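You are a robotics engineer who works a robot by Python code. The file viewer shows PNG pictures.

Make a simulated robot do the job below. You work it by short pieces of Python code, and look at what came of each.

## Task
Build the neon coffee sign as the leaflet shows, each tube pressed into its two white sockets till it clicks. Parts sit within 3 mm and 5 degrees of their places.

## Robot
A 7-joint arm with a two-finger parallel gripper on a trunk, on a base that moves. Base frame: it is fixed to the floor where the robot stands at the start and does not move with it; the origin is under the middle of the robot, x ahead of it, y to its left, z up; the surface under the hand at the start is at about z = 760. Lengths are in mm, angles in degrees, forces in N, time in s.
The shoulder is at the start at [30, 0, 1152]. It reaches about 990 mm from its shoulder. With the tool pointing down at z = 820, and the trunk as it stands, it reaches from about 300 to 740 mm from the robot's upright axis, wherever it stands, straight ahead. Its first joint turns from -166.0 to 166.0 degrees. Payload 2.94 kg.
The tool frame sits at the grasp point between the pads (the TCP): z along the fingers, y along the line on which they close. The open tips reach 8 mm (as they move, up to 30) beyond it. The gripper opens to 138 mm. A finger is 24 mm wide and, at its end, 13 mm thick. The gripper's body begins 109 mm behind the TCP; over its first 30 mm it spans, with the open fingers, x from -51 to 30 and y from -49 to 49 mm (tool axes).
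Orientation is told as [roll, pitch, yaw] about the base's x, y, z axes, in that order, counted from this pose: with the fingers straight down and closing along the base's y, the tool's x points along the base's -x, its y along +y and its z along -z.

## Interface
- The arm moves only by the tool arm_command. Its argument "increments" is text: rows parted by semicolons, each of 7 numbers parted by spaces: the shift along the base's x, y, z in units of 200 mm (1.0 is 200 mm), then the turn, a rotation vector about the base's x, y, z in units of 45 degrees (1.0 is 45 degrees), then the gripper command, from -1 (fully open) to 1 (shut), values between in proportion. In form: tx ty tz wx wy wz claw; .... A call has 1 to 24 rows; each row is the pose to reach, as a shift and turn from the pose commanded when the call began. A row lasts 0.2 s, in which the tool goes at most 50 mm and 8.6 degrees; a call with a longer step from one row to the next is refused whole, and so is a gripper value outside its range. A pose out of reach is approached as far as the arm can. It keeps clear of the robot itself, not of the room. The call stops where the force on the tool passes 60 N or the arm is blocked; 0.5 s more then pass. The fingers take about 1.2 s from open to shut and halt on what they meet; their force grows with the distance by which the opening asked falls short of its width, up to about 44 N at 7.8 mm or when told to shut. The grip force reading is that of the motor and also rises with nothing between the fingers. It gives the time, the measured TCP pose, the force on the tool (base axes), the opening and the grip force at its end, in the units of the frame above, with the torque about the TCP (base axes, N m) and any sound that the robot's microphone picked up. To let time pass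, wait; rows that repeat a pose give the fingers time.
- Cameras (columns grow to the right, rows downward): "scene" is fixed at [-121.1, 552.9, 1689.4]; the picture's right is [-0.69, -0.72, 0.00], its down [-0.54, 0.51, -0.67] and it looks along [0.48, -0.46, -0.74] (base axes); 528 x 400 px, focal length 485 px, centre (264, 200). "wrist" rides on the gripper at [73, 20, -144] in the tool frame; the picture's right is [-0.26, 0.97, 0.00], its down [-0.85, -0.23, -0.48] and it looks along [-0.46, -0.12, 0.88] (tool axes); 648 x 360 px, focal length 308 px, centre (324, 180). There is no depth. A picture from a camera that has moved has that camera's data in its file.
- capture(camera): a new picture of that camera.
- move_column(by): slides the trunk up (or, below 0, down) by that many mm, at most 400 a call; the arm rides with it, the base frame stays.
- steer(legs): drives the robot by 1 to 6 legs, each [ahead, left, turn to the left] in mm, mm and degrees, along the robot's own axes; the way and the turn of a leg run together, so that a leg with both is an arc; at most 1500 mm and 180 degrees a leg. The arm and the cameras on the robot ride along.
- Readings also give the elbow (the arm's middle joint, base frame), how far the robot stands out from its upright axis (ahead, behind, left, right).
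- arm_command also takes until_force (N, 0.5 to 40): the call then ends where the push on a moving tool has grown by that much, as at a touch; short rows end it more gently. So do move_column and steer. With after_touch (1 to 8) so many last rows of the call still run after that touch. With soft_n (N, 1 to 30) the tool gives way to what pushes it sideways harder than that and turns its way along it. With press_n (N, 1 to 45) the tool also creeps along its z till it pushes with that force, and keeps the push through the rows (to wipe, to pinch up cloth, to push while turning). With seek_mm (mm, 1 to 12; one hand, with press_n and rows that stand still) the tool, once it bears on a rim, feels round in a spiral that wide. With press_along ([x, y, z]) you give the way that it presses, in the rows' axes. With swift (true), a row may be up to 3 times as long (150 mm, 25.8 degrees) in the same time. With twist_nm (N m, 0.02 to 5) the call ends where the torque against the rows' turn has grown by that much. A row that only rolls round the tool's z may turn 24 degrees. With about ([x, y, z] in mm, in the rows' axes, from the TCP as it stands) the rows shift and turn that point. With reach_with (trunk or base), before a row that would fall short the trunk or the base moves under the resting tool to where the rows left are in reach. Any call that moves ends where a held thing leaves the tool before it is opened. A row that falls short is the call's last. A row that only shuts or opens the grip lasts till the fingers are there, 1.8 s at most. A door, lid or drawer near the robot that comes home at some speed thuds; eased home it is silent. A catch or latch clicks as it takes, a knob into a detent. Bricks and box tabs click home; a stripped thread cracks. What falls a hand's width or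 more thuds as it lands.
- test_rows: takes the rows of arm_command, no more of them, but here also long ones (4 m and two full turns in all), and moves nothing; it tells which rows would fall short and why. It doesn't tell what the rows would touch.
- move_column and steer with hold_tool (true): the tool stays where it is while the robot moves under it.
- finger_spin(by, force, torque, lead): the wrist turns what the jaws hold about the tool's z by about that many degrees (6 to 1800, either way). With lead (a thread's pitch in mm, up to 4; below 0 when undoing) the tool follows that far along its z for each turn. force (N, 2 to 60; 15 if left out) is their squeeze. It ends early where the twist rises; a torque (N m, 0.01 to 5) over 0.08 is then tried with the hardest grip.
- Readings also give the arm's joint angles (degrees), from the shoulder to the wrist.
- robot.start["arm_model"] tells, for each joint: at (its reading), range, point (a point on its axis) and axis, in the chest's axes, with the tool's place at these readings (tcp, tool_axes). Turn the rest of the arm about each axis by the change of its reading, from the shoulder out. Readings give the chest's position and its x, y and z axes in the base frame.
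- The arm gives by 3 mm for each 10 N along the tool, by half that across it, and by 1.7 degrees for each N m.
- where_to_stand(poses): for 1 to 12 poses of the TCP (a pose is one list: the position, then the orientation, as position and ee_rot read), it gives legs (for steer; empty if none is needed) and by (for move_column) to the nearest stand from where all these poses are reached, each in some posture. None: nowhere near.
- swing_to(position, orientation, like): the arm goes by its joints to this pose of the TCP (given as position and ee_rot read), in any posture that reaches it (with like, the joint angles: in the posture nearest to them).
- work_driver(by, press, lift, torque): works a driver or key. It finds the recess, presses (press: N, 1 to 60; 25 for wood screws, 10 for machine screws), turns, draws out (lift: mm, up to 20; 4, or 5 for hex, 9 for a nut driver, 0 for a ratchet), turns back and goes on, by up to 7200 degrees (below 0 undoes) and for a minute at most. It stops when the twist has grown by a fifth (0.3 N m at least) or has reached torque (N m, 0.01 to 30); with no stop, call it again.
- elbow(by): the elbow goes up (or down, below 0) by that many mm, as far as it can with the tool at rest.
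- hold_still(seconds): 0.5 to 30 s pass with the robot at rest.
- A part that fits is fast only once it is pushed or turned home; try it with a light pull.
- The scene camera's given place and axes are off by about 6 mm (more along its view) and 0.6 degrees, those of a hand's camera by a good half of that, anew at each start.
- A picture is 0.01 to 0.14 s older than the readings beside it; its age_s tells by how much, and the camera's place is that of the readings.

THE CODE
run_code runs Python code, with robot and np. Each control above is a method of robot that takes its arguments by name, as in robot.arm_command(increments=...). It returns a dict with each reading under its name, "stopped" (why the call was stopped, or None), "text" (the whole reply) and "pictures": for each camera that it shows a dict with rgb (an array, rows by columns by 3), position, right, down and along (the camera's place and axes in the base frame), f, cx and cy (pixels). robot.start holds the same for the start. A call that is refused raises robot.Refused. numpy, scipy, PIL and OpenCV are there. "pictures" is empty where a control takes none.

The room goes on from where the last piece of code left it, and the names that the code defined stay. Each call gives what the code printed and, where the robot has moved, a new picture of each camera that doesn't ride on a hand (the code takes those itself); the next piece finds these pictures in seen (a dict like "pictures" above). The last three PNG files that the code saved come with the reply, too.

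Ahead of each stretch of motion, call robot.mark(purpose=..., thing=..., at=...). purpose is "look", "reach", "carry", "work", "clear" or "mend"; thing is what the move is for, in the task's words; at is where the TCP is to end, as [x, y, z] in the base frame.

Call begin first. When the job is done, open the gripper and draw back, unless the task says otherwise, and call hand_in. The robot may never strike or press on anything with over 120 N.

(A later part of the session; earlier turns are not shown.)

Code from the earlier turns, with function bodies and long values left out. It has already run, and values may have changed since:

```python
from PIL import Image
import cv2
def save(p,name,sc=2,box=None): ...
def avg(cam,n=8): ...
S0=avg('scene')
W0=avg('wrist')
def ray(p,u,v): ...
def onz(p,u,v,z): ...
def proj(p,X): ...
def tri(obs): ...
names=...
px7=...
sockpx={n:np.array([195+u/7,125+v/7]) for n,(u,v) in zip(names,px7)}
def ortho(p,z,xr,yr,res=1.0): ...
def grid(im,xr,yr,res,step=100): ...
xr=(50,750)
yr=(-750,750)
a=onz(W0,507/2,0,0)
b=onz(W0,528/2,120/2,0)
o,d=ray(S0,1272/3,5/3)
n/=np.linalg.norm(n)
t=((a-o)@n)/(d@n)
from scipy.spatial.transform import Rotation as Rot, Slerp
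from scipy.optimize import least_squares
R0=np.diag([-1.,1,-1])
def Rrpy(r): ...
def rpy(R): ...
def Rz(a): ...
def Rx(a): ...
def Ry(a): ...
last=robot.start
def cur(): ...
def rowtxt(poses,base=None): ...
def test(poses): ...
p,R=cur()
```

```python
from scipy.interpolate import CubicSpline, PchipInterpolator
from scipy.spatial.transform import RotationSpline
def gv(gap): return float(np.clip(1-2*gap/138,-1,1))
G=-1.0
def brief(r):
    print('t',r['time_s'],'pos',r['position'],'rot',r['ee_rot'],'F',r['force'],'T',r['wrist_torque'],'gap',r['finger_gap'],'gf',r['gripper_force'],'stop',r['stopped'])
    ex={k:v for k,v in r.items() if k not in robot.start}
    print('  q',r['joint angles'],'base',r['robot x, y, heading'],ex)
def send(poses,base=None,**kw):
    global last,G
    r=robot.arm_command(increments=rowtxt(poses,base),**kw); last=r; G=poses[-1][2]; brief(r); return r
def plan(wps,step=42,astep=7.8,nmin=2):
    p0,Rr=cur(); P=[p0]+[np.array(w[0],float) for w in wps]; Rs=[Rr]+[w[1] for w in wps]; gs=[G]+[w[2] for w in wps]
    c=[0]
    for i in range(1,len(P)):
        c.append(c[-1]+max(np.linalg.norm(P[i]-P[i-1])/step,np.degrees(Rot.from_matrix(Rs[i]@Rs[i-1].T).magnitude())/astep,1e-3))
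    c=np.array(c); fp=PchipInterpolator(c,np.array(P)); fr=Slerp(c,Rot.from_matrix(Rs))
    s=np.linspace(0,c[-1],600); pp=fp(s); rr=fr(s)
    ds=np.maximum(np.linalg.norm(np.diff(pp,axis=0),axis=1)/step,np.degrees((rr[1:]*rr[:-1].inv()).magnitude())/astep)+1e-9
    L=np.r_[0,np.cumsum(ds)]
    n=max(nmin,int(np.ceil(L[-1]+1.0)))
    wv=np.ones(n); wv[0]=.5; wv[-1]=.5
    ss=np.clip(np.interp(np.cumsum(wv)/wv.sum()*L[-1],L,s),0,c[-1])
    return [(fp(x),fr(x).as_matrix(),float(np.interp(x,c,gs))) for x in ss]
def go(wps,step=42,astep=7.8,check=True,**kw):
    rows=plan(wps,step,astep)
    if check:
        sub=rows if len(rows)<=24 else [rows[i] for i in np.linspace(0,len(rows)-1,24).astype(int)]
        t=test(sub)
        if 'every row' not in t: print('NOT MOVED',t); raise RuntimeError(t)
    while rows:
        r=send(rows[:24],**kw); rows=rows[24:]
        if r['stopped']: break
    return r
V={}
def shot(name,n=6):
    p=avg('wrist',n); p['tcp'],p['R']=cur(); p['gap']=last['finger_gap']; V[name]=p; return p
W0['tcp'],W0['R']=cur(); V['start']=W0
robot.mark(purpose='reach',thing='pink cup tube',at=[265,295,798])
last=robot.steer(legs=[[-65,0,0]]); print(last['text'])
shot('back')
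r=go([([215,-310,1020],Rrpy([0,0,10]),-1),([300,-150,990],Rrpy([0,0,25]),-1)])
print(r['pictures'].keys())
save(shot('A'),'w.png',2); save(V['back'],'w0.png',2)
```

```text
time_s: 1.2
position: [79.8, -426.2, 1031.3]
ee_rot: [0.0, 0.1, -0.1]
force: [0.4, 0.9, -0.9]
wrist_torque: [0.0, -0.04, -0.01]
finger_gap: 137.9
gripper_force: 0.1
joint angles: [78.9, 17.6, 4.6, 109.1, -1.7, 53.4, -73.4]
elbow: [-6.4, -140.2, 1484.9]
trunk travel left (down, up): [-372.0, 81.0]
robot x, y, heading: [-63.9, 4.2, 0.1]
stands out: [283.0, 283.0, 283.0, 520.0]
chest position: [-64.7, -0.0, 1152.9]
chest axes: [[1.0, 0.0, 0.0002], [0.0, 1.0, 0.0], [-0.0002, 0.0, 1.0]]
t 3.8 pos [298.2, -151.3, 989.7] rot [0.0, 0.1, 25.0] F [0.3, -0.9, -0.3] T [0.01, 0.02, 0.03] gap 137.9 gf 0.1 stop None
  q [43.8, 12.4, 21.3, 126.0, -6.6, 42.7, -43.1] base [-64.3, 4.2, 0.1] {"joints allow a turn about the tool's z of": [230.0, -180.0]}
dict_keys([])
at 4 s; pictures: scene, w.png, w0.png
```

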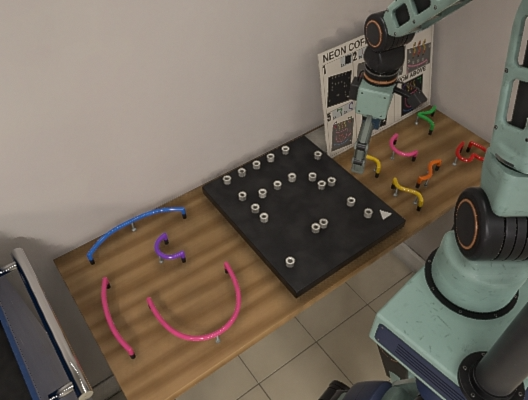

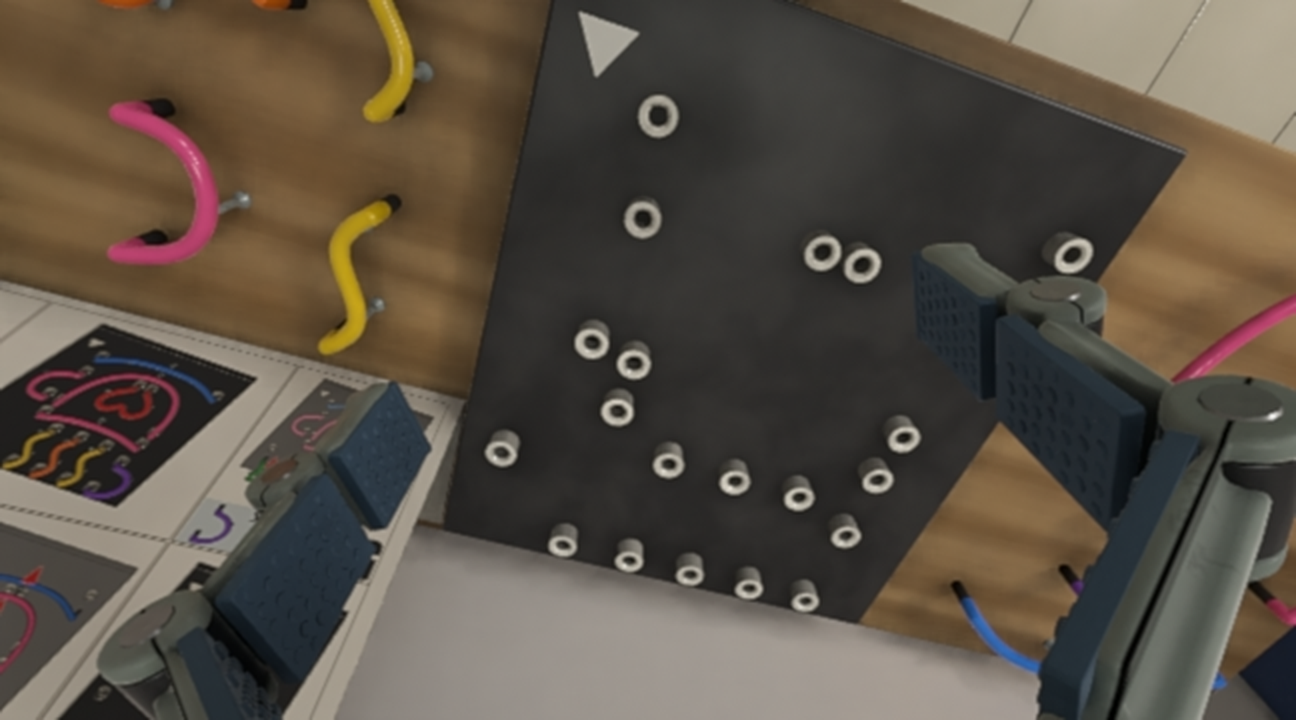

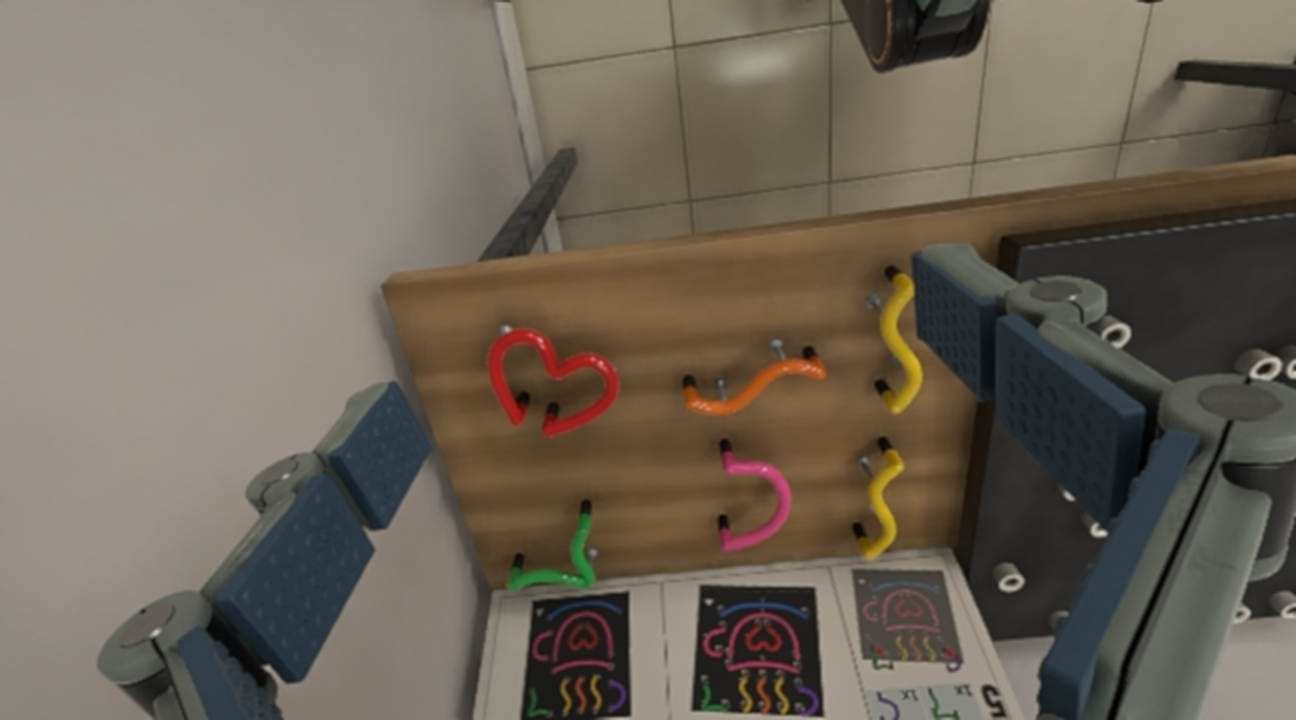

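```python
S1=avg('scene',12)
go([([315,-10,935],Rrpy([0,0,45]),-1)]); save(shot('B'),'w0.png',2)
go([([290,215,890],Rrpy([0,0,72]),gv(95))]); save(shot('C'),'w.png',2)
S2=avg('scene',12); save(S1,'s.png',6,(320,0,528,220))
```

```text
t 5.2 pos [315.4, -9.2, 936.0] rot [-0.3, 0.1, 45.0] F [0.0, -0.6, 0.2] T [0.02, -0.03, -0.02] gap 137.9 gf 0.1 stop None
  q [27.7, 18.8, 29.1, 131.5, -17.1, 33.1, -30.5] base [-64.3, 4.2, 0.1] {"joints allow a turn about the tool's z of": [280.0, -180.0]}
t 7.0 pos [290.9, 216.3, 889.5] rot [0.3, -0.4, 72.2] F [0.2, 0.1, 0.9] T [-0.04, -0.03, -0.03] gap 94.8 gf 0.1 stop None
  q [-6.9, 31.4, 30.5, 124.6, -29.8, 31.0, -12.6] base [-64.3, 4.2, 0.1] {"joints allow a turn about the tool's z of": [270.0, -190.0]}
at 7 s; pictures: scene, w0.png, w.png, s.png
```

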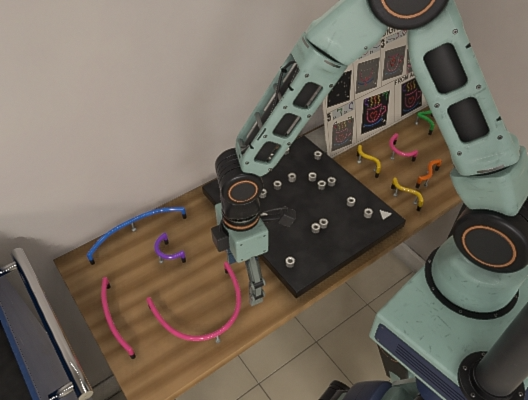

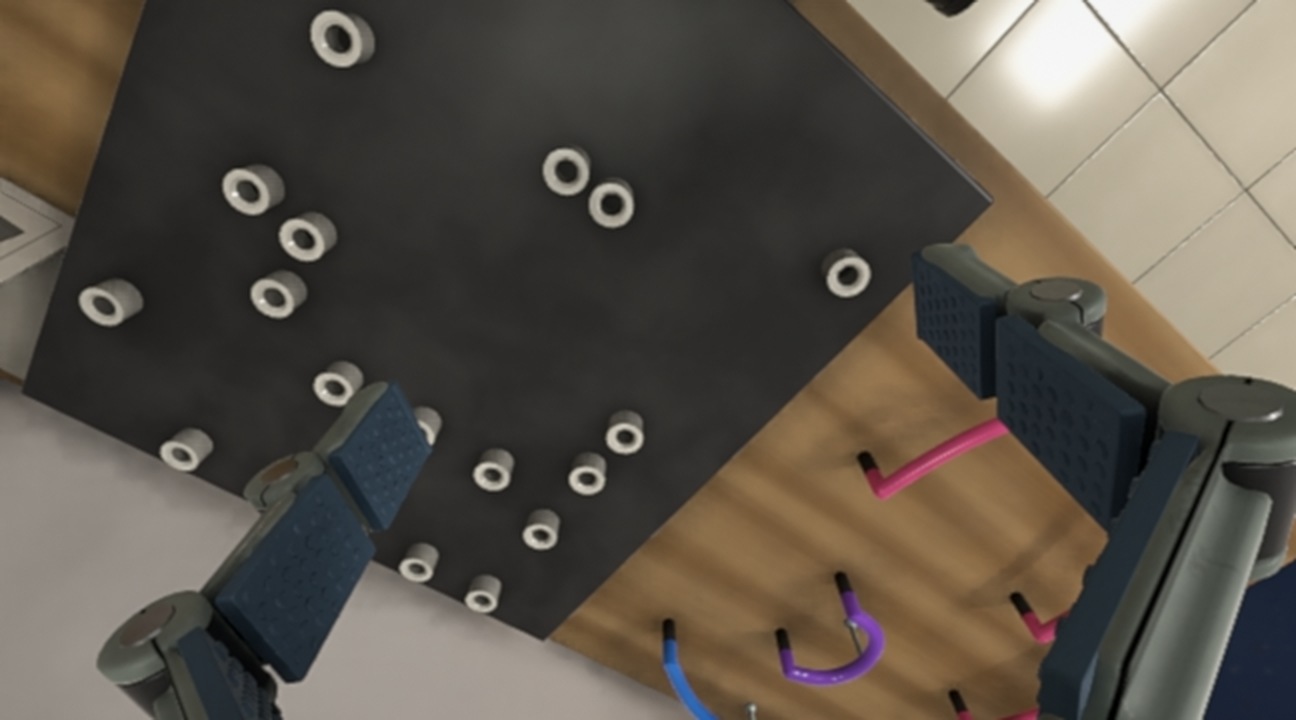

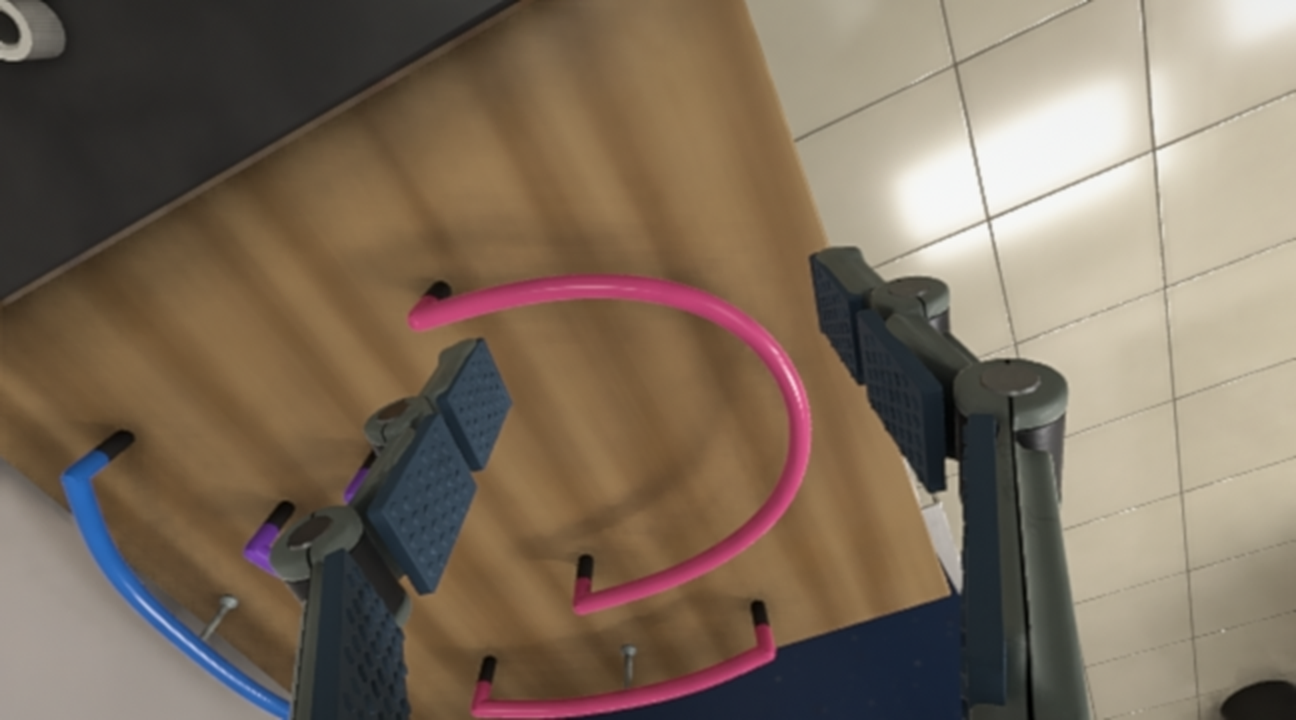

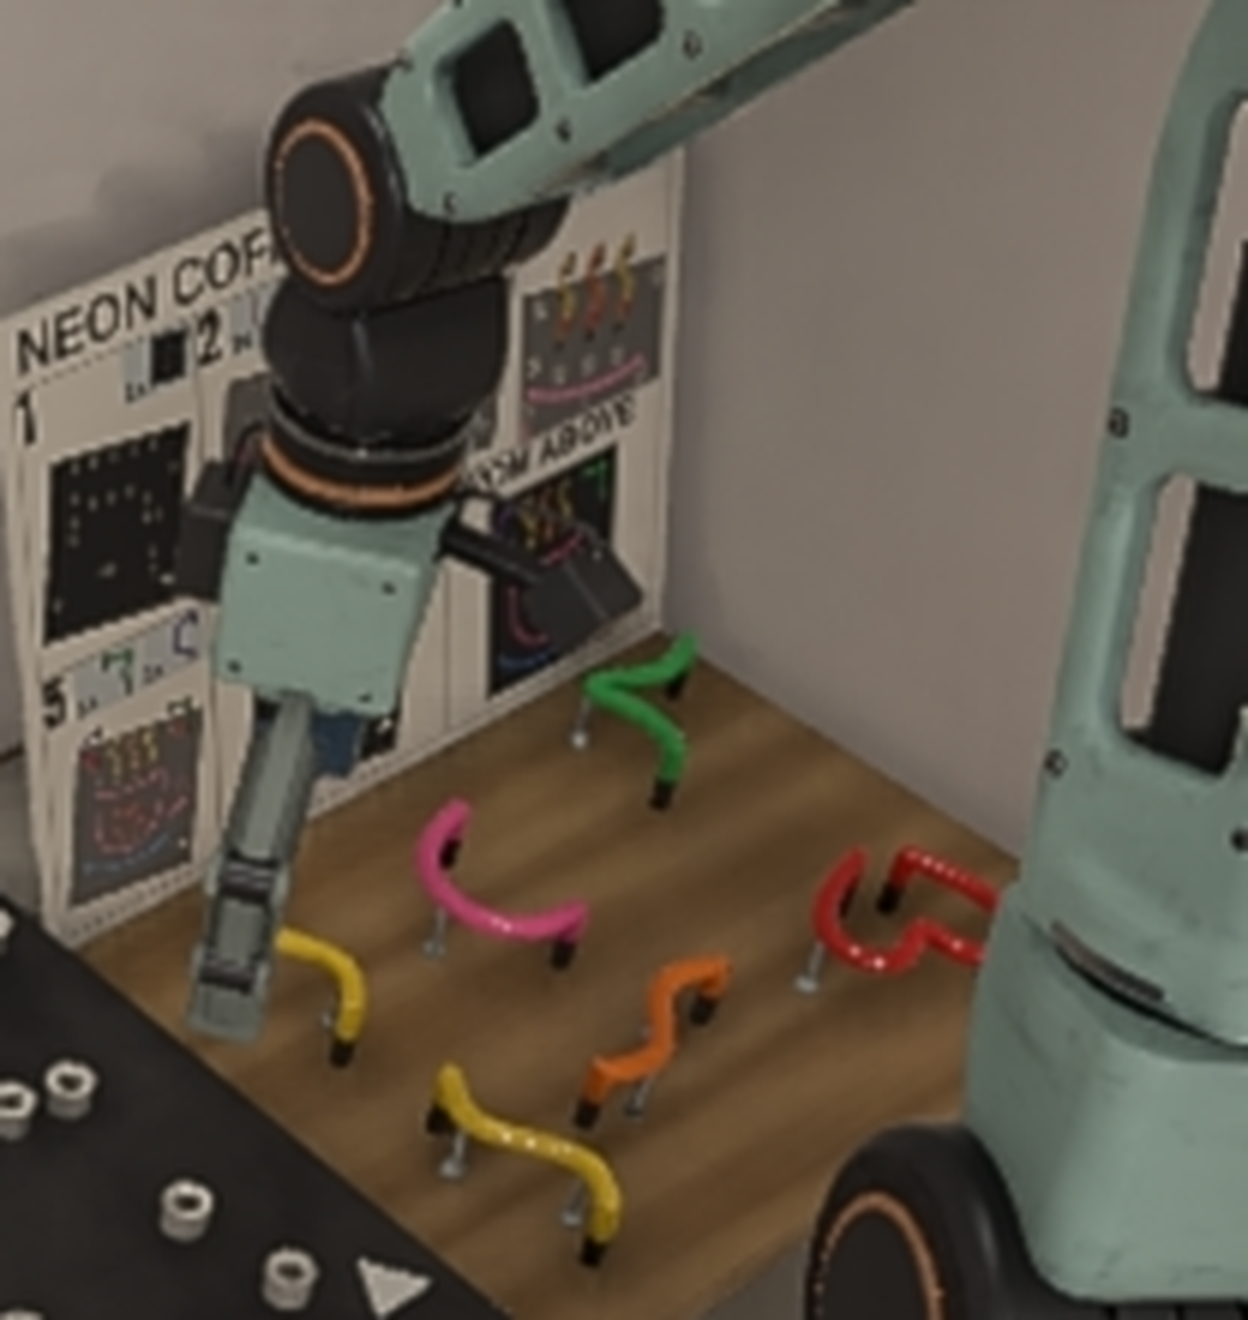

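```python
from scipy import ndimage as ndi
def samp(img,uv,order=3):
    return ndi.map_coordinates(img,[uv[...,1]-.5,uv[...,0]-.5],order=order,mode='nearest')
def ringfit(p,X,search=12):
    g=np.asarray(p['rgb'],float).min(2); H,Wd=g.shape
    uv=proj(p,X)
    if (X-p['position'])@p['along']<20 or not(8<uv[0]<Wd-8 and 8<uv[1]<H-8): return None
    a=np.linspace(0,2*np.pi,36,endpoint=False); e=np.stack([np.cos(a),np.sin(a),0*a],1)
    o=np.arange(-search,search+.1,.75); O=np.stack(np.meshgrid(o,o,[0],indexing='ij'),-1).reshape(-1,1,3)
    ring=samp(g,proj(p,X+O+8.5*e),1); hole=samp(g,proj(p,X+O+2.5*e),1)
    sc=ring.mean(1)-hole.mean(1)-ring.std(1); i=sc.argmax()
    if sc[i]<45: return None
    C=X+O[i,0]
    for it in range(3):
        rr=np.arange(2,15,.1); pr=samp(g,proj(p,C+rr[None,:,None]*e[:,None,:])); d=np.gradient(pr,axis=1)
        m1=(rr>3)&(rr<8.3); m2=(rr>8.5)&(rr<13.8)
        r1=rr[m1][d[:,m1].argmax(1)]; r2=rr[m2][d[:,m2].argmin(1)]
        f=least_squares(lambda x:np.r_[r1-x[2]-e[:,:2]@x[:2],r2-x[3]-e[:,:2]@x[:2]],[0,0,5.5,11],loss='cauchy',f_scale=.3)
        C=C+[*f.x[:2],0]
    return proj(p,C),f.x[2],f.x[3],np.std(f.fun),sc[i]
SK={n:onz(S0,*sockpx[n],800) for n in names}
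OBS={}
def detect(vn,p,search=10,verbose=True):
    for n in names:
        r=ringfit(p,SK[n],search)
        if r is not None and r[3]<.6:
            OBS[(vn,n)]=r[0]
            if verbose: print(vn,n,r[0],np.round(r[1:],2),onz(p,*r[0],SK[n][2])[:2]-SK[n][:2])
detect('scene',S0,3)
for k in V: detect(k,V[k])
for k,p in V.items(): print(k,p['R'].T@(p['position']-p['tcp']),Rot.from_matrix(p['R'].T@np.c_[p['right'],p['down'],p['along']]).as_rotvec(degrees=True))
```

```text
scene orT [256.49 163.55] [ 4.97 10.19  0.59 59.46] [ 0.33 -0.55]
scene purB [242.29 194.72] [ 4.37  9.97  0.57 64.54] [-0.03 -0.  ]
scene cupR [321.81 183.48] [ 5.15 10.06  0.52 63.75] [ 0.04 -0.4 ]
scene hanT [331.76 180.19] [ 5.28 10.34  0.56 70.42] [ 0.15 -0.34]
scene sauR [368.49 211.7 ] [ 4.73  9.93  0.45 60.36] [-0.31 -0.39]
scene heaL [315.79 226.75] [ 5.26 10.02  0.46 86.11] [0.04 0.2 ]
scene sauL [290.18 260.84] [ 5.32  9.86  0.45 77.41] [-0.29  0.18]
A cupR [316.98 182.26] [ 5.31 10.33  0.5  94.19] [11.35  2.67]
A hanT [296.1 171.5] [ 4.97 10.31  0.47 91.29] [10.73  2.47]
A hanB [321.43 109.83] [  4.9   10.09   0.27 115.41] [9.25 2.47]
A sauR [329.23  58.14] [  5.03  10.07   0.31 113.22] [7.38 3.  ]
A heaR [411.38 126.48] [  5.05  10.18   0.37 122.19] [10.06  4.86]
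A heaL [431.33 132.93] [  5.36  10.23   0.45 127.34] [10.32  6.13]
A sauL [536.21 127.69] [  4.91  10.22   0.56 129.76] [10.05  8.33]
B cupR [151.69 119.84] [  5.09  10.22   0.48 109.97] [10.06 -0.05]
B hanT [123.88  95.84] [ 5.11 10.23  0.48 99.65] [10.12 -0.63]
B hanB [168.64  19.67] [  5.16  10.09   0.28 122.2 ] [ 8.15 -0.85]
B heaR [283.18  85.92] [  5.14  10.15   0.32 124.1 ] [8.2  1.93]
B heaL [305.69 102.67] [  4.98  10.17   0.47 127.52] [8.12 2.86]
B sauL [424.14 138.21] [  4.97  10.22   0.33 139.7 ] [7.18 5.42]
start [  72.68   20.77 -142.27] [-19.98 -26.02 102.67]
back [  73.19   18.97 -144.27] [-19.98 -26.04 102.69]
A [  71.95   18.98 -144.87] [-20.   -26.05 102.84]
B [  73.58   19.82 -144.78] [-20.03 -26.03 102.76]
C [  72.49   20.64 -144.  ] [-19.84 -26.02 102.75]
at 7 s; pictures: none, as the robot has not moved
```

```python
SK={n:onz(S0,*sockpx[n],800)+[8,2,0] for n in names}
OBS={}
def detect(vn,p,search=10,verbose=True,thr=1.0,SKs=None):
    SKs=SKs or SK
    out=[]
    for n in names:
        r=ringfit(p,SKs[n],search)
        if r is not None and r[3]<thr and 4<r[1]<6 and 9.4<r[2]<11:
            OBS[(vn,n)]=r[0]; out.append(n)
    if verbose: print(vn,out)
detect('scene',S0,3,thr=1.5,SKs={n:onz(S0,*sockpx[n],800) for n in names})
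for k in V: detect(k,V[k])
def camR(p): return np.c_[p['right'],p['down'],p['along']]
def adj(p,d,dv=None):
    q=dict(p); Rc=Rot.from_matrix(camR(p)).as_matrix(); pos=p['position']+Rc@d[:3]; Rn=Rc@Rot.from_rotvec(d[3:6],degrees=True).as_matrix()
    if dv is not None: pos=pos+dv[:3]; Rn=Rot.from_rotvec(dv[3:],degrees=True).as_matrix()@Rn
    q['position']=pos; q['right'],q['down'],q['along']=Rn.T
    if len(d)>6: q['f']=p['f']*(1+d[6]/100)
    return q
def BA(sv=.6,sa=.05,sf=.01):
    vs=sorted({k[0] for k in OBS}-{'scene'})
    def un(x): return x[:7],x[7:14],x[14],x[15:55].reshape(20,2),x[55:].reshape(-1,6)
    def res(x):
        dw,ds,z,xy,dv=un(x); cams={v:adj(V[v],dw,dv[i]) for i,v in enumerate(vs)}; cams['scene']=adj(S0,ds)
        r=[(proj(cams[v],[*xy[names.index(n)],z])-uv)/.15 for (v,n),uv in OBS.items()]
        return np.r_[np.ravel(r),dw[:3]/2.5,dw[3:6]/.3,dw[6]/sf,ds[:3]/6,ds[3:6]/.5,ds[6]/sf,(dv[:,:3]/sv).ravel(),(dv[:,3:]/sa).ravel()]
    x0=np.r_[np.zeros(14),800,np.ravel([SK[n][:2] for n in names]),np.zeros(6*len(vs))]
    f=least_squares(res,x0,loss='soft_l1',f_scale=2); dw,ds,z,xy,dv=un(f.x)
    sd=np.sqrt(np.diag(np.linalg.inv(f.jac.T@f.jac)))
    print('dw',dw,'+-',sd[:7]);print('ds',ds,'+-',sd[7:14]);print('z',z,sd[14:17]); 
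    rr=f.fun[:2*len(OBS)].reshape(-1,2)*.15
    for i,v in enumerate(vs+['scene']):
        m=[k[0]==v for k in OBS]; print(v,sum(m),'rms',rr[m].std().round(3),dv[i] if i<len(vs) else '')
    return dw,ds,z,xy,dict(zip(vs,dv)),rr
o=BA(); o2=BA(sf=2)
for k,r in zip(OBS,o[-1]):
    if k[0]!='scene': print(k,OBS[k],r)
```

```text
scene ['purT', 'orT', 'y2T', 'grT', 'purB', 'y1B', 'orB', 'rimR', 'cupR', 'hanT', 'rimL', 'cupL', 'hanB', 'sauR', 'heaR', 'heaL', 'sauL']
start ['grT', 'grB', 'hanB', 'sauR']
back ['grB', 'heaR']
A ['purT', 'y1T', 'orT', 'y2T', 'grT', 'grB', 'purB', 'y1B', 'orB', 'y2B', 'rimR', 'cupR', 'hanT', 'rimL', 'cupL', 'hanB', 'sauR', 'heaR', 'heaL', 'sauL']
B ['y1T', 'grT', 'grB', 'purB', 'y1B', 'rimR', 'cupR', 'hanT', 'rimL', 'cupL', 'hanB', 'heaR', 'heaL', 'sauL']
C []
dw [-0.09 -1.31  0.6   0.19  0.09 -0.15  0.  ] +- [1.89 2.03 2.4  0.08 0.11 0.16 0.01]
ds [-0.84 -9.66 -1.98 -0.2  -0.18  0.04 -0.  ] +- [3.37 3.14 3.7  0.12 0.17 0.15 0.01]
z 806.3294019101675 [2.86 3.29 2.75]
A 20 rms 0.13 [-0.13 -0.06 -0.38 -0.11  0.02  0.18]
B 14 rms 0.13 [ 0.09  0.04  0.13  0.07  0.01 -0.12]
back 2 rms 0.04 [ 0.05  0.21 -0.16  0.    0.    0.01]
start 4 rms 0.126 [-0.05 -0.17  0.33  0.01 -0.02 -0.02]
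scene 17 rms 0.072 
dw [-0.85 -1.48  0.39  0.03  0.17 -0.21  0.6 ] +- [2.04 2.24 2.4  0.16 0.13 0.17 0.55]
ds [ -0.62 -10.77  -0.61  -0.27  -0.29   0.    -0.39] +- [3.4  3.4  5.67 0.14 0.2  0.16 0.61]
z 804.2236840166156 [3.45 4.28 3.  ]
A 20 rms 0.128 [-0.18 -0.12 -0.25 -0.1   0.02  0.18]
B 14 rms 0.128 [ 0.18  0.08  0.05  0.07  0.   -0.12]
back 2 rms 0.04 [-0.    0.22 -0.19  0.01  0.01  0.01]
start 4 rms 0.125 [-0.04 -0.15  0.33  0.01 -0.02 -0.02]
scene 17 rms 0.072 
('start', 'grT') [535.91 290.16] [-0.04  0.11]
('start', 'grB') [506.31 263.52] [-0.03 -0.08]
('start', 'hanB') [558.79 159.79] [0.2  0.16]
('start', 'sauR') [562.   122.81] [-0.13 -0.15]
('back', 'grB') [505.88 291.5 ] [ 0.06 -0.04]
('back', 'heaR') [632.92 184.77] [-0.03  0.03]
('A', 'purT') [402.71 300.68] [-0.01  0.05]
('A', 'y1T') [374.6 294.5] [ 0.03 -0.08]
('A', 'orT') [345.08 287.52] [0.01 0.01]
('A', 'y2T') [314.64 280.5 ] [0.06 0.09]
('A', 'grT') [281.44 272.88] [-0.2   0.44]
('A', 'grB') [250.57 226.89] [ 0.03 -0.02]
('A', 'purB') [423.16 268.49] [ 0.   -0.25]
('A', 'y1B') [399.71 249.41] [-0.04  0.07]
('A', 'orB') [367.57 241.23] [-0.03 -0.03]
('A', 'y2B') [334.41 232.27] [-0.  0.]
('A', 'rimR') [308.77 206.3 ] [ 0.11 -0.14]
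('A', 'cupR') [316.98 182.26] [ 0.09 -0.02]
('A', 'hanT') [296.1  171.49] [-0.1   0.18]
('A', 'rimL') [439.02 240.66] [-0.05 -0.38]
('A', 'cupL') [452.2  219.68] [-0.1  -0.06]
('A', 'hanB') [321.43 109.83] [-0.11  0.08]
('A', 'sauR') [329.23  58.14] [0.06 0.12]
('A', 'heaR') [411.37 126.48] [0.08 0.04]
('A', 'heaL') [431.34 132.94] [-0.08 -0.13]
('A', 'sauL') [536.21 127.7 ] [ 0.17 -0.02]
('B', 'y1T') [208.36 284.49] [-0.04  0.06]
('B', 'grT') [ 89.89 228.11] [ 0.29 -0.4 ]
('B', 'grB') [ 51.94 152.98] [-0.08  0.07]
('B', 'purB') [270.31 267.77] [-0.02  0.2 ]
('B', 'y1B') [245.97 238.26] [ 0.05 -0.16]
('B', 'rimR') [137.09 148.94] [-0.11  0.08]
('B', 'cupR') [151.7  119.84] [-0.08  0.03]
('B', 'hanT') [123.88  95.83] [ 0.1  -0.11]
('B', 'rimL') [293.63 239.5 ] [-0.03  0.22]
('B', 'cupL') [312.46 219.33] [ 0.04 -0.03]
('B', 'hanB') [168.6   19.67] [ 0.05 -0.13]
('B', 'heaR') [283.18  85.92] [-0.04 -0.04]
('B', 'heaL') [305.72 102.65] [0.04 0.11]
('B', 'sauL') [424.14 138.21] [-0.1   0.05]
at 7 s; pictures: none, as the robot has not moved
```

```python
dw,ds,ZS,xy,DV,_=BA(sv=.8,sa=.15)
SK={n:np.array([*xy[i],ZS]) for i,n in enumerate(names)}
HUE={'pink':(322,350,.42),'red':(351,372,.6),'orange':(14,30,.76),'yellow':(40,60,.68),'green':(105,155,.45),'blue':(200,230,.62),'purple':(255,295,.4)}
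def cmask(p,col):
    hsv=cv2.cvtColor((np.asarray(p['rgb'])/255).astype(np.float32),cv2.COLOR_RGB2HSV); h,s,v=hsv.transpose(2,0,1)
    a,b,sm=HUE[col]; m=(((h-a)%360)<(b-a))&(s>sm)&(v>(.33 if col=='blue' else .2))
    return ndi.binary_opening(ndi.binary_closing(m,np.ones((2,2))),np.ones((2,2)))
def contour(p,col):
    key='_c'+col
    if key in p: return p[key]
    m=cmask(p,col); sm=ndi.gaussian_filter(m.astype(float),1.3); gy,gx=np.gradient(sm)
    b=m&~ndi.binary_erosion(m); b[:4]=b[-4:]=False; b[:,:4]=b[:,-4:]=False
    y,x=np.nonzero(b); n=-np.c_[gx[y,x],gy[y,x]]; nn=np.linalg.norm(n,axis=1); k=nn>.06
    uv=np.c_[x,y][k]+.5; n=n[k]/nn[k,None]
    if len(uv)==0: return np.zeros((0,2))
    t=np.arange(-2,3.01,.1); P=uv[:,None]+t[None,:,None]*n[:,None]
    im=np.asarray(p['rgb'],float); pr=np.stack([samp(im[...,c],P) for c in range(3)],-1)
    ch=pr-pr.mean(-1,keepdims=True)*.7
    d=ch[:,0]-ch[:,-1]; dn=np.linalg.norm(d,axis=1); s=np.einsum('ntc,nc->nt',ch-ch[:,-1:],d)/(dn[:,None]**2+1e-6)
    g=-np.gradient(s,axis=1); i=g.argmax(1); ok=(i>4)&(i<len(t)-5)&(dn>25)
    p[key]=(uv+t[i,None]*n)[ok]; return p[key]
for k,p in [('S0',S0),('A',V['A']),('C',V['C'])]: pass
SC=adj(S0,ds)
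print(tri([(SC,75+1212/8,195+552/8),(adj(V['C'],dw,DV.get('C')),421/2,320/2),(adj(V['B'],dw,DV['B']),882/2,489/2)]))
print(tri([(SC,75+1214/8,195+618/8),(adj(V['C'],dw,DV.get('C')),442/2,292/2),(adj(V['B'],dw,DV['B']),864/2,458/2)]))
xr=(200,700);yr=(100,550)
Image.fromarray(grid(ortho(SC,806,xr,yr,.5),xr,yr,.5,50)).save('o1.png')
xr=(120,480);yr=(-700,-230)
Image.fromarray(grid(ortho(adj(V['start'],dw,DV['start']),806,xr,yr,.4),xr,yr,.4,50)).save('o2.png')
for n in names: print(n,SK[n])
```

```text
dw [-0.04 -1.23  0.45  0.23  0.08 -0.16  0.  ] +- [2.   2.12 2.4  0.12 0.13 0.18 0.01]
ds [-1.25 -8.99 -0.9  -0.17 -0.13  0.03 -0.  ] +- [3.63 3.22 4.06 0.12 0.18 0.17 0.01]
z 806.4081836169539 [2.98 3.46 2.88]
A 20 rms 0.121 [-0.03  0.23 -0.16 -0.17  0.07  0.19]
B 14 rms 0.12 [ 0.07 -0.12  0.11  0.1   0.05 -0.13]
back 2 rms 0.028 [ 0.18  0.15 -0.19  0.    0.    0.03]
start 4 rms 0.121 [-0.3  -0.22  0.13  0.01 -0.05 -0.02]
scene 17 rms 0.072 
(array([385.96, 190.22, 798.09]), [array([-0.2,  0.3]), array([-1.3, -1.1]), array([0.6, 0.3])])
(array([387.45, 190.94, 765.11]), [array([-0.3,  0. ]), array([-1. , -0.5]), array([ 0.6, -0.4])])
purT [580.36  20.18 806.41]
y1T [574.74 -25.35 806.41]
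orT [568.44 -72.04 806.41]
y2T [ 562.47 -118.64  806.41]
grT [ 556.77 -168.38  806.41]
grB [ 481.69 -217.07  806.41]
purB [511.44  29.34 806.41]
y1B [484.13 -13.5  806.41]
orB [477.89 -60.26 806.41]
y2B [ 471.05 -107.1   806.41]
rimR [ 436.33 -146.69  806.41]
cupR [ 400.61 -142.18  806.41]
hanT [ 390.92 -169.18  806.41]
rimL [459.48  33.92 806.41]
cupL [424.22  38.85 806.41]
hanB [ 312.57 -152.26  806.41]
sauR [ 260.02 -153.31  806.41]
heaR [313.38 -51.25 806.41]
heaL [316.51 -27.3  806.41]
sauL [290.47  84.92 806.41]
at 7 s; pictures: o1.png, o2.png
```

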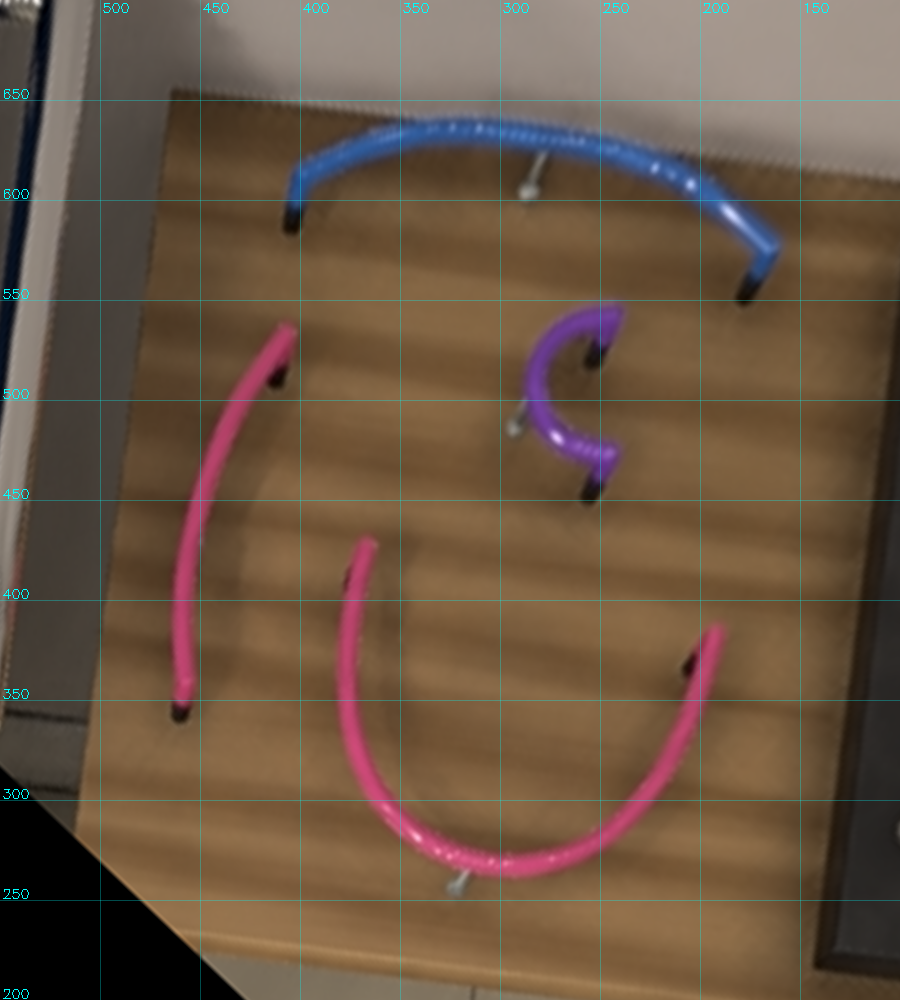

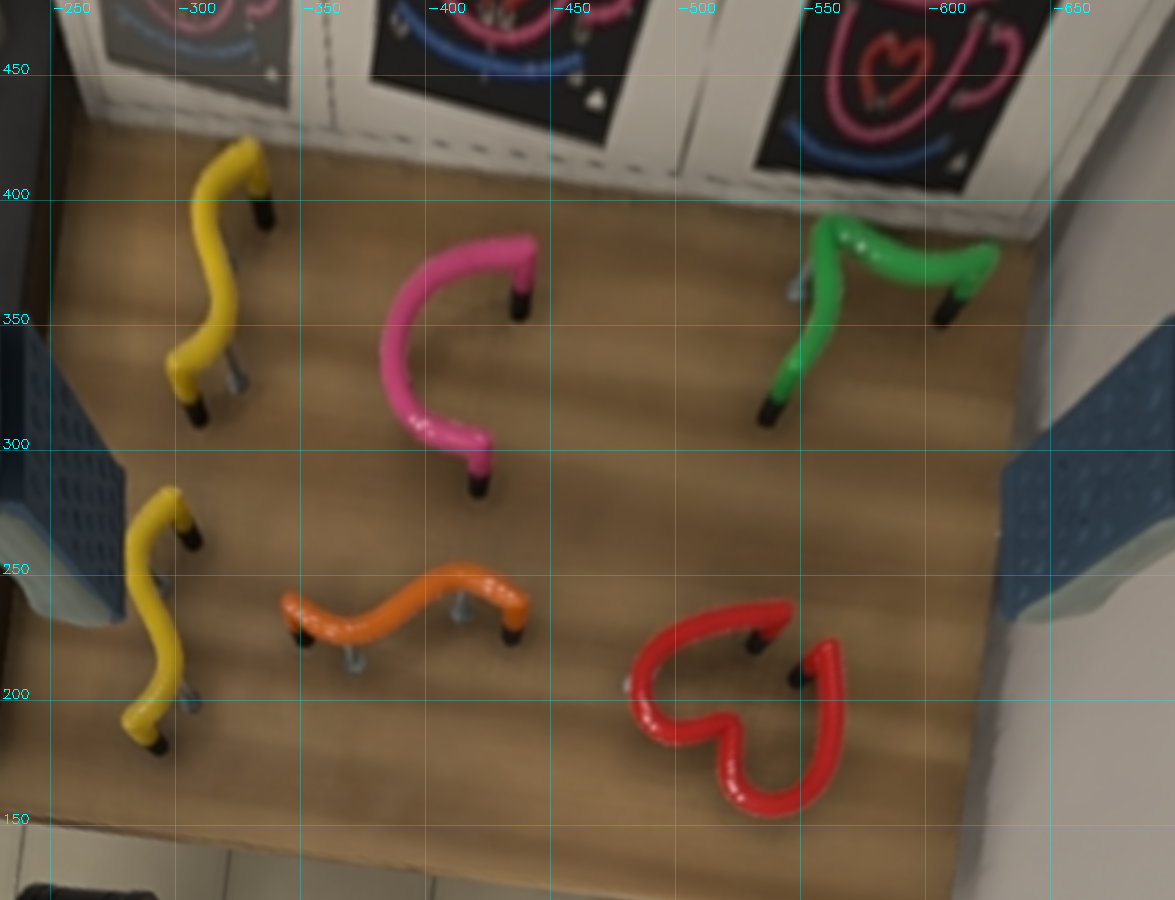

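```python
ZT=799.
WS=adj(V['start'],dw,DV['start'])
def o1(pts): return np.array([onz(SC,*proj(SC,[700-.5*r,550-.5*c,806]),ZT)[:2] for c,r in pts])
def o2(pts): return np.array([onz(WS,*proj(WS,[480-.4*r,-230-.4*c,806]),ZT)[:2] for c,r in pts])
T={'cup':dict(col='pink',s=('cupL','cupR'),cp=o1([(367,545),(348,640),(350,740),(385,815),(440,855),(510,868),(590,845),(650,790),(692,710),(714,635)])),
'saucer':dict(col='blue',s=('sauL','sauR'),cp=o1([(770,248),(700,190),(620,152),(540,134),(450,130),(370,145),(303,175)])),
'rim':dict(col='pink',s=('rimL','rimR'),cp=o1([(287,332),(240,405),(203,500),(183,600),(184,685)])),
'purple':dict(col='purple',s=('purT','purB'),cp=o1([(612,316),(570,325),(540,360),(537,400),(560,440),(610,455)])),
'yB':dict(col='yellow',s=('y2T','y2B'),cp=o2([(248,152),(212,185),(205,225),(218,275),(224,315),(205,348),(180,363)])),
'yA':dict(col='yellow',s=('y1T','y1B'),cp=o2([(168,502),(143,535),(140,575),(158,620),(171,660),(162,695),(136,721)])),
'orange':dict(col='orange',s=('orT','orB'),cp=o2([(292,603),(320,625),(355,629),(405,603),(450,578),(485,582),(518,603)])),
'handle':dict(col='pink',s=('hanT','hanB'),cp=o2([(480,441),(425,427),(397,385),(395,330),(425,278),(475,256),(524,249)])),
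'heart':dict(col='red',s=('heaL','heaR'),cusp=6,cp=o2([(828,650),(832,720),(818,775),(780,802),(740,790),(728,755),(730,725),(700,732),(662,728),(641,690),(665,645),(720,620),(782,611)])),
'green':dict(col='green',s=('grT','grB'),cusp=3,cp=o2([(793,365),(818,325),(828,280),(828,228),(870,250),(925,267),(986,256)]))}
def basis(t,ds_=3.):
    cp=t['cp']; K=len(cp); cuts=[0]+([t['cusp']] if 'cusp' in t else [])+[K-1]; B=[]
    for a,b in zip(cuts[:-1],cuts[1:]):
        s=np.r_[0,np.cumsum(np.linalg.norm(np.diff(cp[a:b+1],axis=0),axis=1))]
        M=CubicSpline(s,np.eye(K)[a:b+1])(np.linspace(0,s[-1],int(s[-1]/ds_)+1)); B.append(M if a==0 else M[1:])
    t['B']=np.vstack(B); D=[]
    for i in range(K):
        if i in cuts: dirs=[[1,0],[0,1]]
        else: v=cp[i+1]-cp[i-1]; v/=np.linalg.norm(v); dirs=[[-v[1],v[0]]]
        for d in dirs: m=np.zeros((K,2)); m[i]=d; D.append(m)
    t['D']=np.array(D)
for t in T.values(): basis(t)
RT=5.5; LEG=20.
def line3(c2,z,leg=None):
    leg=LEG if leg is None else leg
    c=np.c_[c2,np.full(len(c2),z)]; return np.vstack([c[0]-[0,0,leg],c,c[-1]-[0,0,leg]])
def rays(p,uv):
    d=p['along']+np.outer((uv[:,0]-p['cx'])/p['f'],p['right'])+np.outer((uv[:,1]-p['cy'])/p['f'],p['down']); return d/np.linalg.norm(d,axis=1)[:,None]
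def segd(o,d,A,B):
    a=A-o; e=B-A; ad=(a*d).sum(-1,keepdims=True); ap=a-ad*d; ed=(e*d).sum(-1,keepdims=True); ep=e-ed*d
    t=np.clip(-(ap*ep).sum(-1)/((ep*ep).sum(-1)+1e-9),0,1)
    return np.linalg.norm(ap+t[...,None]*ep,axis=-1),ad[...,0]+t*ed[...,0],t
def assign(p,uv,L,tol):
    if len(uv)==0: return uv,np.zeros(0,int)
    D,z,t=segd(p['position'],rays(p,uv)[:,None],L[None,:-1],L[None,1:]); i=D.argmin(1); a=np.arange(len(uv))
    k=(abs(D[a,i]-RT)<tol)&(z[a,i]>20)&~((i==0)&(t[a,i]<.02))&~((i==len(L)-2)&(t[a,i]>.98))
    return uv[k],i[k]
def tres(p,uv,i,L,r):
    D,z,_=segd(p['position'],rays(p,uv),L[i],L[i+1]); return (D-r)/z*p['f']
TV={n:['S0' if n in('cup','saucer','rim','purple') else 'S1','start','back','A','B','C'] for n in T}
SV={'S0':S0,'S1':S1}
EB=np.zeros(2)
def GBA(tol,tubes=None,sv=.8,sa=.15,extra=None):
    global dw,ds,ZS,ZT,RT,SC,EB
    tubes=tubes or list(T)
    vs=sorted(({k[0] for k in OBS}|{v for n in tubes for v in TV[n]})-{'scene','S0','S1'})
    for v in vs: DV.setdefault(v,np.zeros(6))
    items=[]
    for n in tubes:
        t=T[n]
        for v in TV[n]:
            raw=SV.get(v) or V[v]; p=adj(raw,ds) if v in SV else adj(raw,dw,DV[v])
            uv,i=assign(p,contour(raw,t['col']),line3(t['B']@t['cp'],ZT),tol)
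            if len(uv)>8: items.append((n,'scene' if v in SV else v,uv,i))
    off={}; k=57+6*len(vs)
    for n in tubes: off[n]=slice(k,k+len(T[n]['D'])); k+=len(T[n]['D'])
    so={v:([names.index(n) for (a,n) in OBS if a==v],np.array([u for (a,n),u in OBS.items() if a==v])) for v in {k[0] for k in OBS}}
    def res(x,det=False):
        dv=x[57:57+6*len(vs)].reshape(-1,6); cams={v:adj(V[v],x[:6],dv[i]) for i,v in enumerate(vs)}; cams['scene']=adj(S0,x[6:12])
        S=np.c_[x[17:57].reshape(20,2),np.full(20,x[12])]
        cps={n:T[n]['cp']+np.tensordot(x[off[n]],T[n]['D'],1) for n in tubes}; Ls={n:line3(T[n]['B']@cps[n],x[13]) for n in tubes}
        r=[((proj(cams[v],S[i])-uv)/.15).ravel() for v,(i,uv) in so.items()]
        rt=[tres(cams[v],uv,i,Ls[n],x[14])-x[15+(v=='scene')] for n,v,uv,i in items]
        dl=[np.linalg.norm(cps[n][0]-cps[n][-1])-np.linalg.norm(S[names.index(T[n]['s'][0])]-S[names.index(T[n]['s'][1])]) for n in tubes]
        if det: return rt,dl
        return np.concatenate(r+[a/.6 for a in rt]+[np.array(dl)/1.,x[:3]/2.5,x[3:6]/.3,x[6:9]/6,x[9:12]/.5,(dv[:,:3]/sv).ravel(),(dv[:,3:]/sa).ravel(),x[57+6*len(vs):]/10]+([extra(x[:6])] if extra else []))
    x0=np.r_[dw[:6],ds[:6],ZS,ZT,RT,EB,np.ravel([SK[n][:2] for n in names]),np.ravel([DV[v] for v in vs]),np.zeros(k-57-6*len(vs))]
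    f=least_squares(res,x0,loss='soft_l1',f_scale=1,max_nfev=12,x_scale='jac'); x=f.x
    dw,ds,ZS,ZT,RT,EB=x[:6],x[6:12],x[12],x[13],x[14],x[15:17]; SC=adj(S0,ds)
    rt,dl=res(x,True)
    for i,n in enumerate(names): SK[n]=np.r_[x[17+2*i:19+2*i],ZS]
    for i,v in enumerate(vs): DV[v]=x[57+6*i:63+6*i]
    for n in tubes: T[n]['cp']=T[n]['cp']+np.tensordot(x[off[n]],T[n]['D'],1)
    sd=np.sqrt(np.diag(np.linalg.inv(f.jac.T@f.jac)))
    print('dw',dw,sd[:6],'\nds',ds,'ZS,ZT,RT',x[12:17],sd[12:15]); 
    return [(n,v,len(uv),round(float(np.median(abs(r))),2)) for (n,v,uv,i),r in zip(items,rt)],dict(zip(tubes,np.round(dl,1)))
import time; t0=time.time()
GBA(5); GBA(3); print(GBA(1.8)); print(DV,time.time()-t0)
def overlay(p,Ls,name,sc=2,box=None,pts=(),socks=True):
    im=Image.fromarray(np.asarray(p['rgb']).astype(np.uint8)); box=box or (0,0,im.width,im.height); im=im.crop(box)
    a=np.array(im.resize((im.width*sc,im.height*sc),Image.LANCZOS))
    f=lambda X:np.round(((proj(p,X)-box[:2])*sc-.5)*16).clip(-1e6,1e6).astype(np.int32)
    for L in Ls:
        if ((L-p['position'])@p['along']).min()>10: cv2.polylines(a,[f(L)],False,(0,255,255),1,cv2.LINE_AA,4)
    for X in list(pts)+(list(SK.values()) if socks else []):
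        if (X-p['position'])@p['along']>10: cv2.circle(a,tuple(int(q) for q in f(np.array(X))),24,(0,255,0),-1,cv2.LINE_AA,4)
    Image.fromarray(a).save(name)
def cam(v): return adj(V[v],dw,DV.get(v))
allL=lambda:[line3(t['B']@t['cp'],ZT,36) for t in T.values()]
overlay(cam('C'),allL(),'w.png'); overlay(cam('start'),allL(),'w0.png',5,(210,70,490,280))
```

```text
dw [-1.02 -1.49 -0.11  0.31  0.03 -0.15] [0.48 1.3  2.18 0.1  0.09 0.09] 
ds [  0.64 -10.22   0.44  -0.21  -0.15   0.03] ZS,ZT,RT [806.46 798.69   5.17  -0.3   -0.23] [2.53 2.52 0.07]
dw [-1.89 -1.66  0.14  0.25  0.03 -0.15] [0.5  1.33 2.21 0.1  0.09 0.09] 
ds [  1.85 -12.3   -1.47  -0.28  -0.22   0.06] ZS,ZT,RT [805.99 798.18   5.09  -0.25  -0.19] [2.57 2.57 0.06]
dw [-2.73 -1.25 -0.02  0.27 -0.01 -0.12] [0.53 1.33 2.17 0.1  0.09 0.09] 
ds [  1.45 -12.42   0.49  -0.24  -0.16   0.07] ZS,ZT,RT [806.31 798.46   5.07  -0.22  -0.16] [2.52 2.51 0.06]
([('cup', 'scene', 297, 0.1), ('cup', 'A', 101, 0.09), ('cup', 'B', 169, 0.11), ('cup', 'C', 729, 0.09), ('saucer', 'scene', 34, 0.11), ('saucer', 'A', 89, 0.11), ('saucer', 'B', 67, 0.09), ('saucer', 'C', 284, 0.1), ('rim', 'scene', 149, 0.09), ('rim', 'A', 17, 0.14), ('rim', 'C', 265, 0.15), ('purple', 'scene', 90, 0.14), ('purple', 'B', 165, 0.11), ('purple', 'C', 56, 0.08), ('yB', 'scene', 41, 0.07), ('yB', 'start', 130, 0.11), ('yB', 'back', 123, 0.1), ('yB', 'A', 174, 0.1), ('yA', 'scene', 57, 0.15), ('yA', 'start', 144, 0.13), ('yA', 'back', 139, 0.15), ('yA', 'A', 118, 0.13), ('orange', 'scene', 63, 0.12), ('orange', 'start', 103, 0.13), ('orange', 'back', 102, 0.11), ('handle', 'scene', 69, 0.11), ('handle', 'start', 171, 0.13), ('handle', 'back', 161, 0.15), ('handle', 'A', 240, 0.15), ('heart', 'scene', 96, 0.11), ('heart', 'start', 321, 0.15), ('heart', 'back',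 294, 0.15), ('green', 'scene', 61, 0.14), ('green', 'start', 148, 0.26), ('green', 'back', 136, 0.2)], {'cup': np.float64(-0.9), 'saucer': np.float64(-0.2), 'rim': np.float64(-0.1), 'purple': np.float64(0.2), 'yB': np.float64(-0.6), 'yA': np.float64(0.1), 'orange': np.float64(0.1), 'handle': np.float64(-0.2), 'heart': np.float64(0.8), 'green': np.float64(0.0)})
{'A': array([ 0.1 ,  0.05, -0.69, -0.19,  0.01,  0.25]), 'B': array([-0.44, -0.59, -0.37,  0.1 ,  0.07, -0.1 ]), 'back': array([ 0.92,  0.17, -0.25, -0.04, -0.08,  0.02]), 'start': array([ 0.55, -0.25,  0.43, -0.05, -0.11, -0.01]), 'C': array([-0.2 , -1.33,  1.14, -0.32,  0.24, -0.04])} 23.288464784622192
at 7 s; pictures: w.png, w0.png
```

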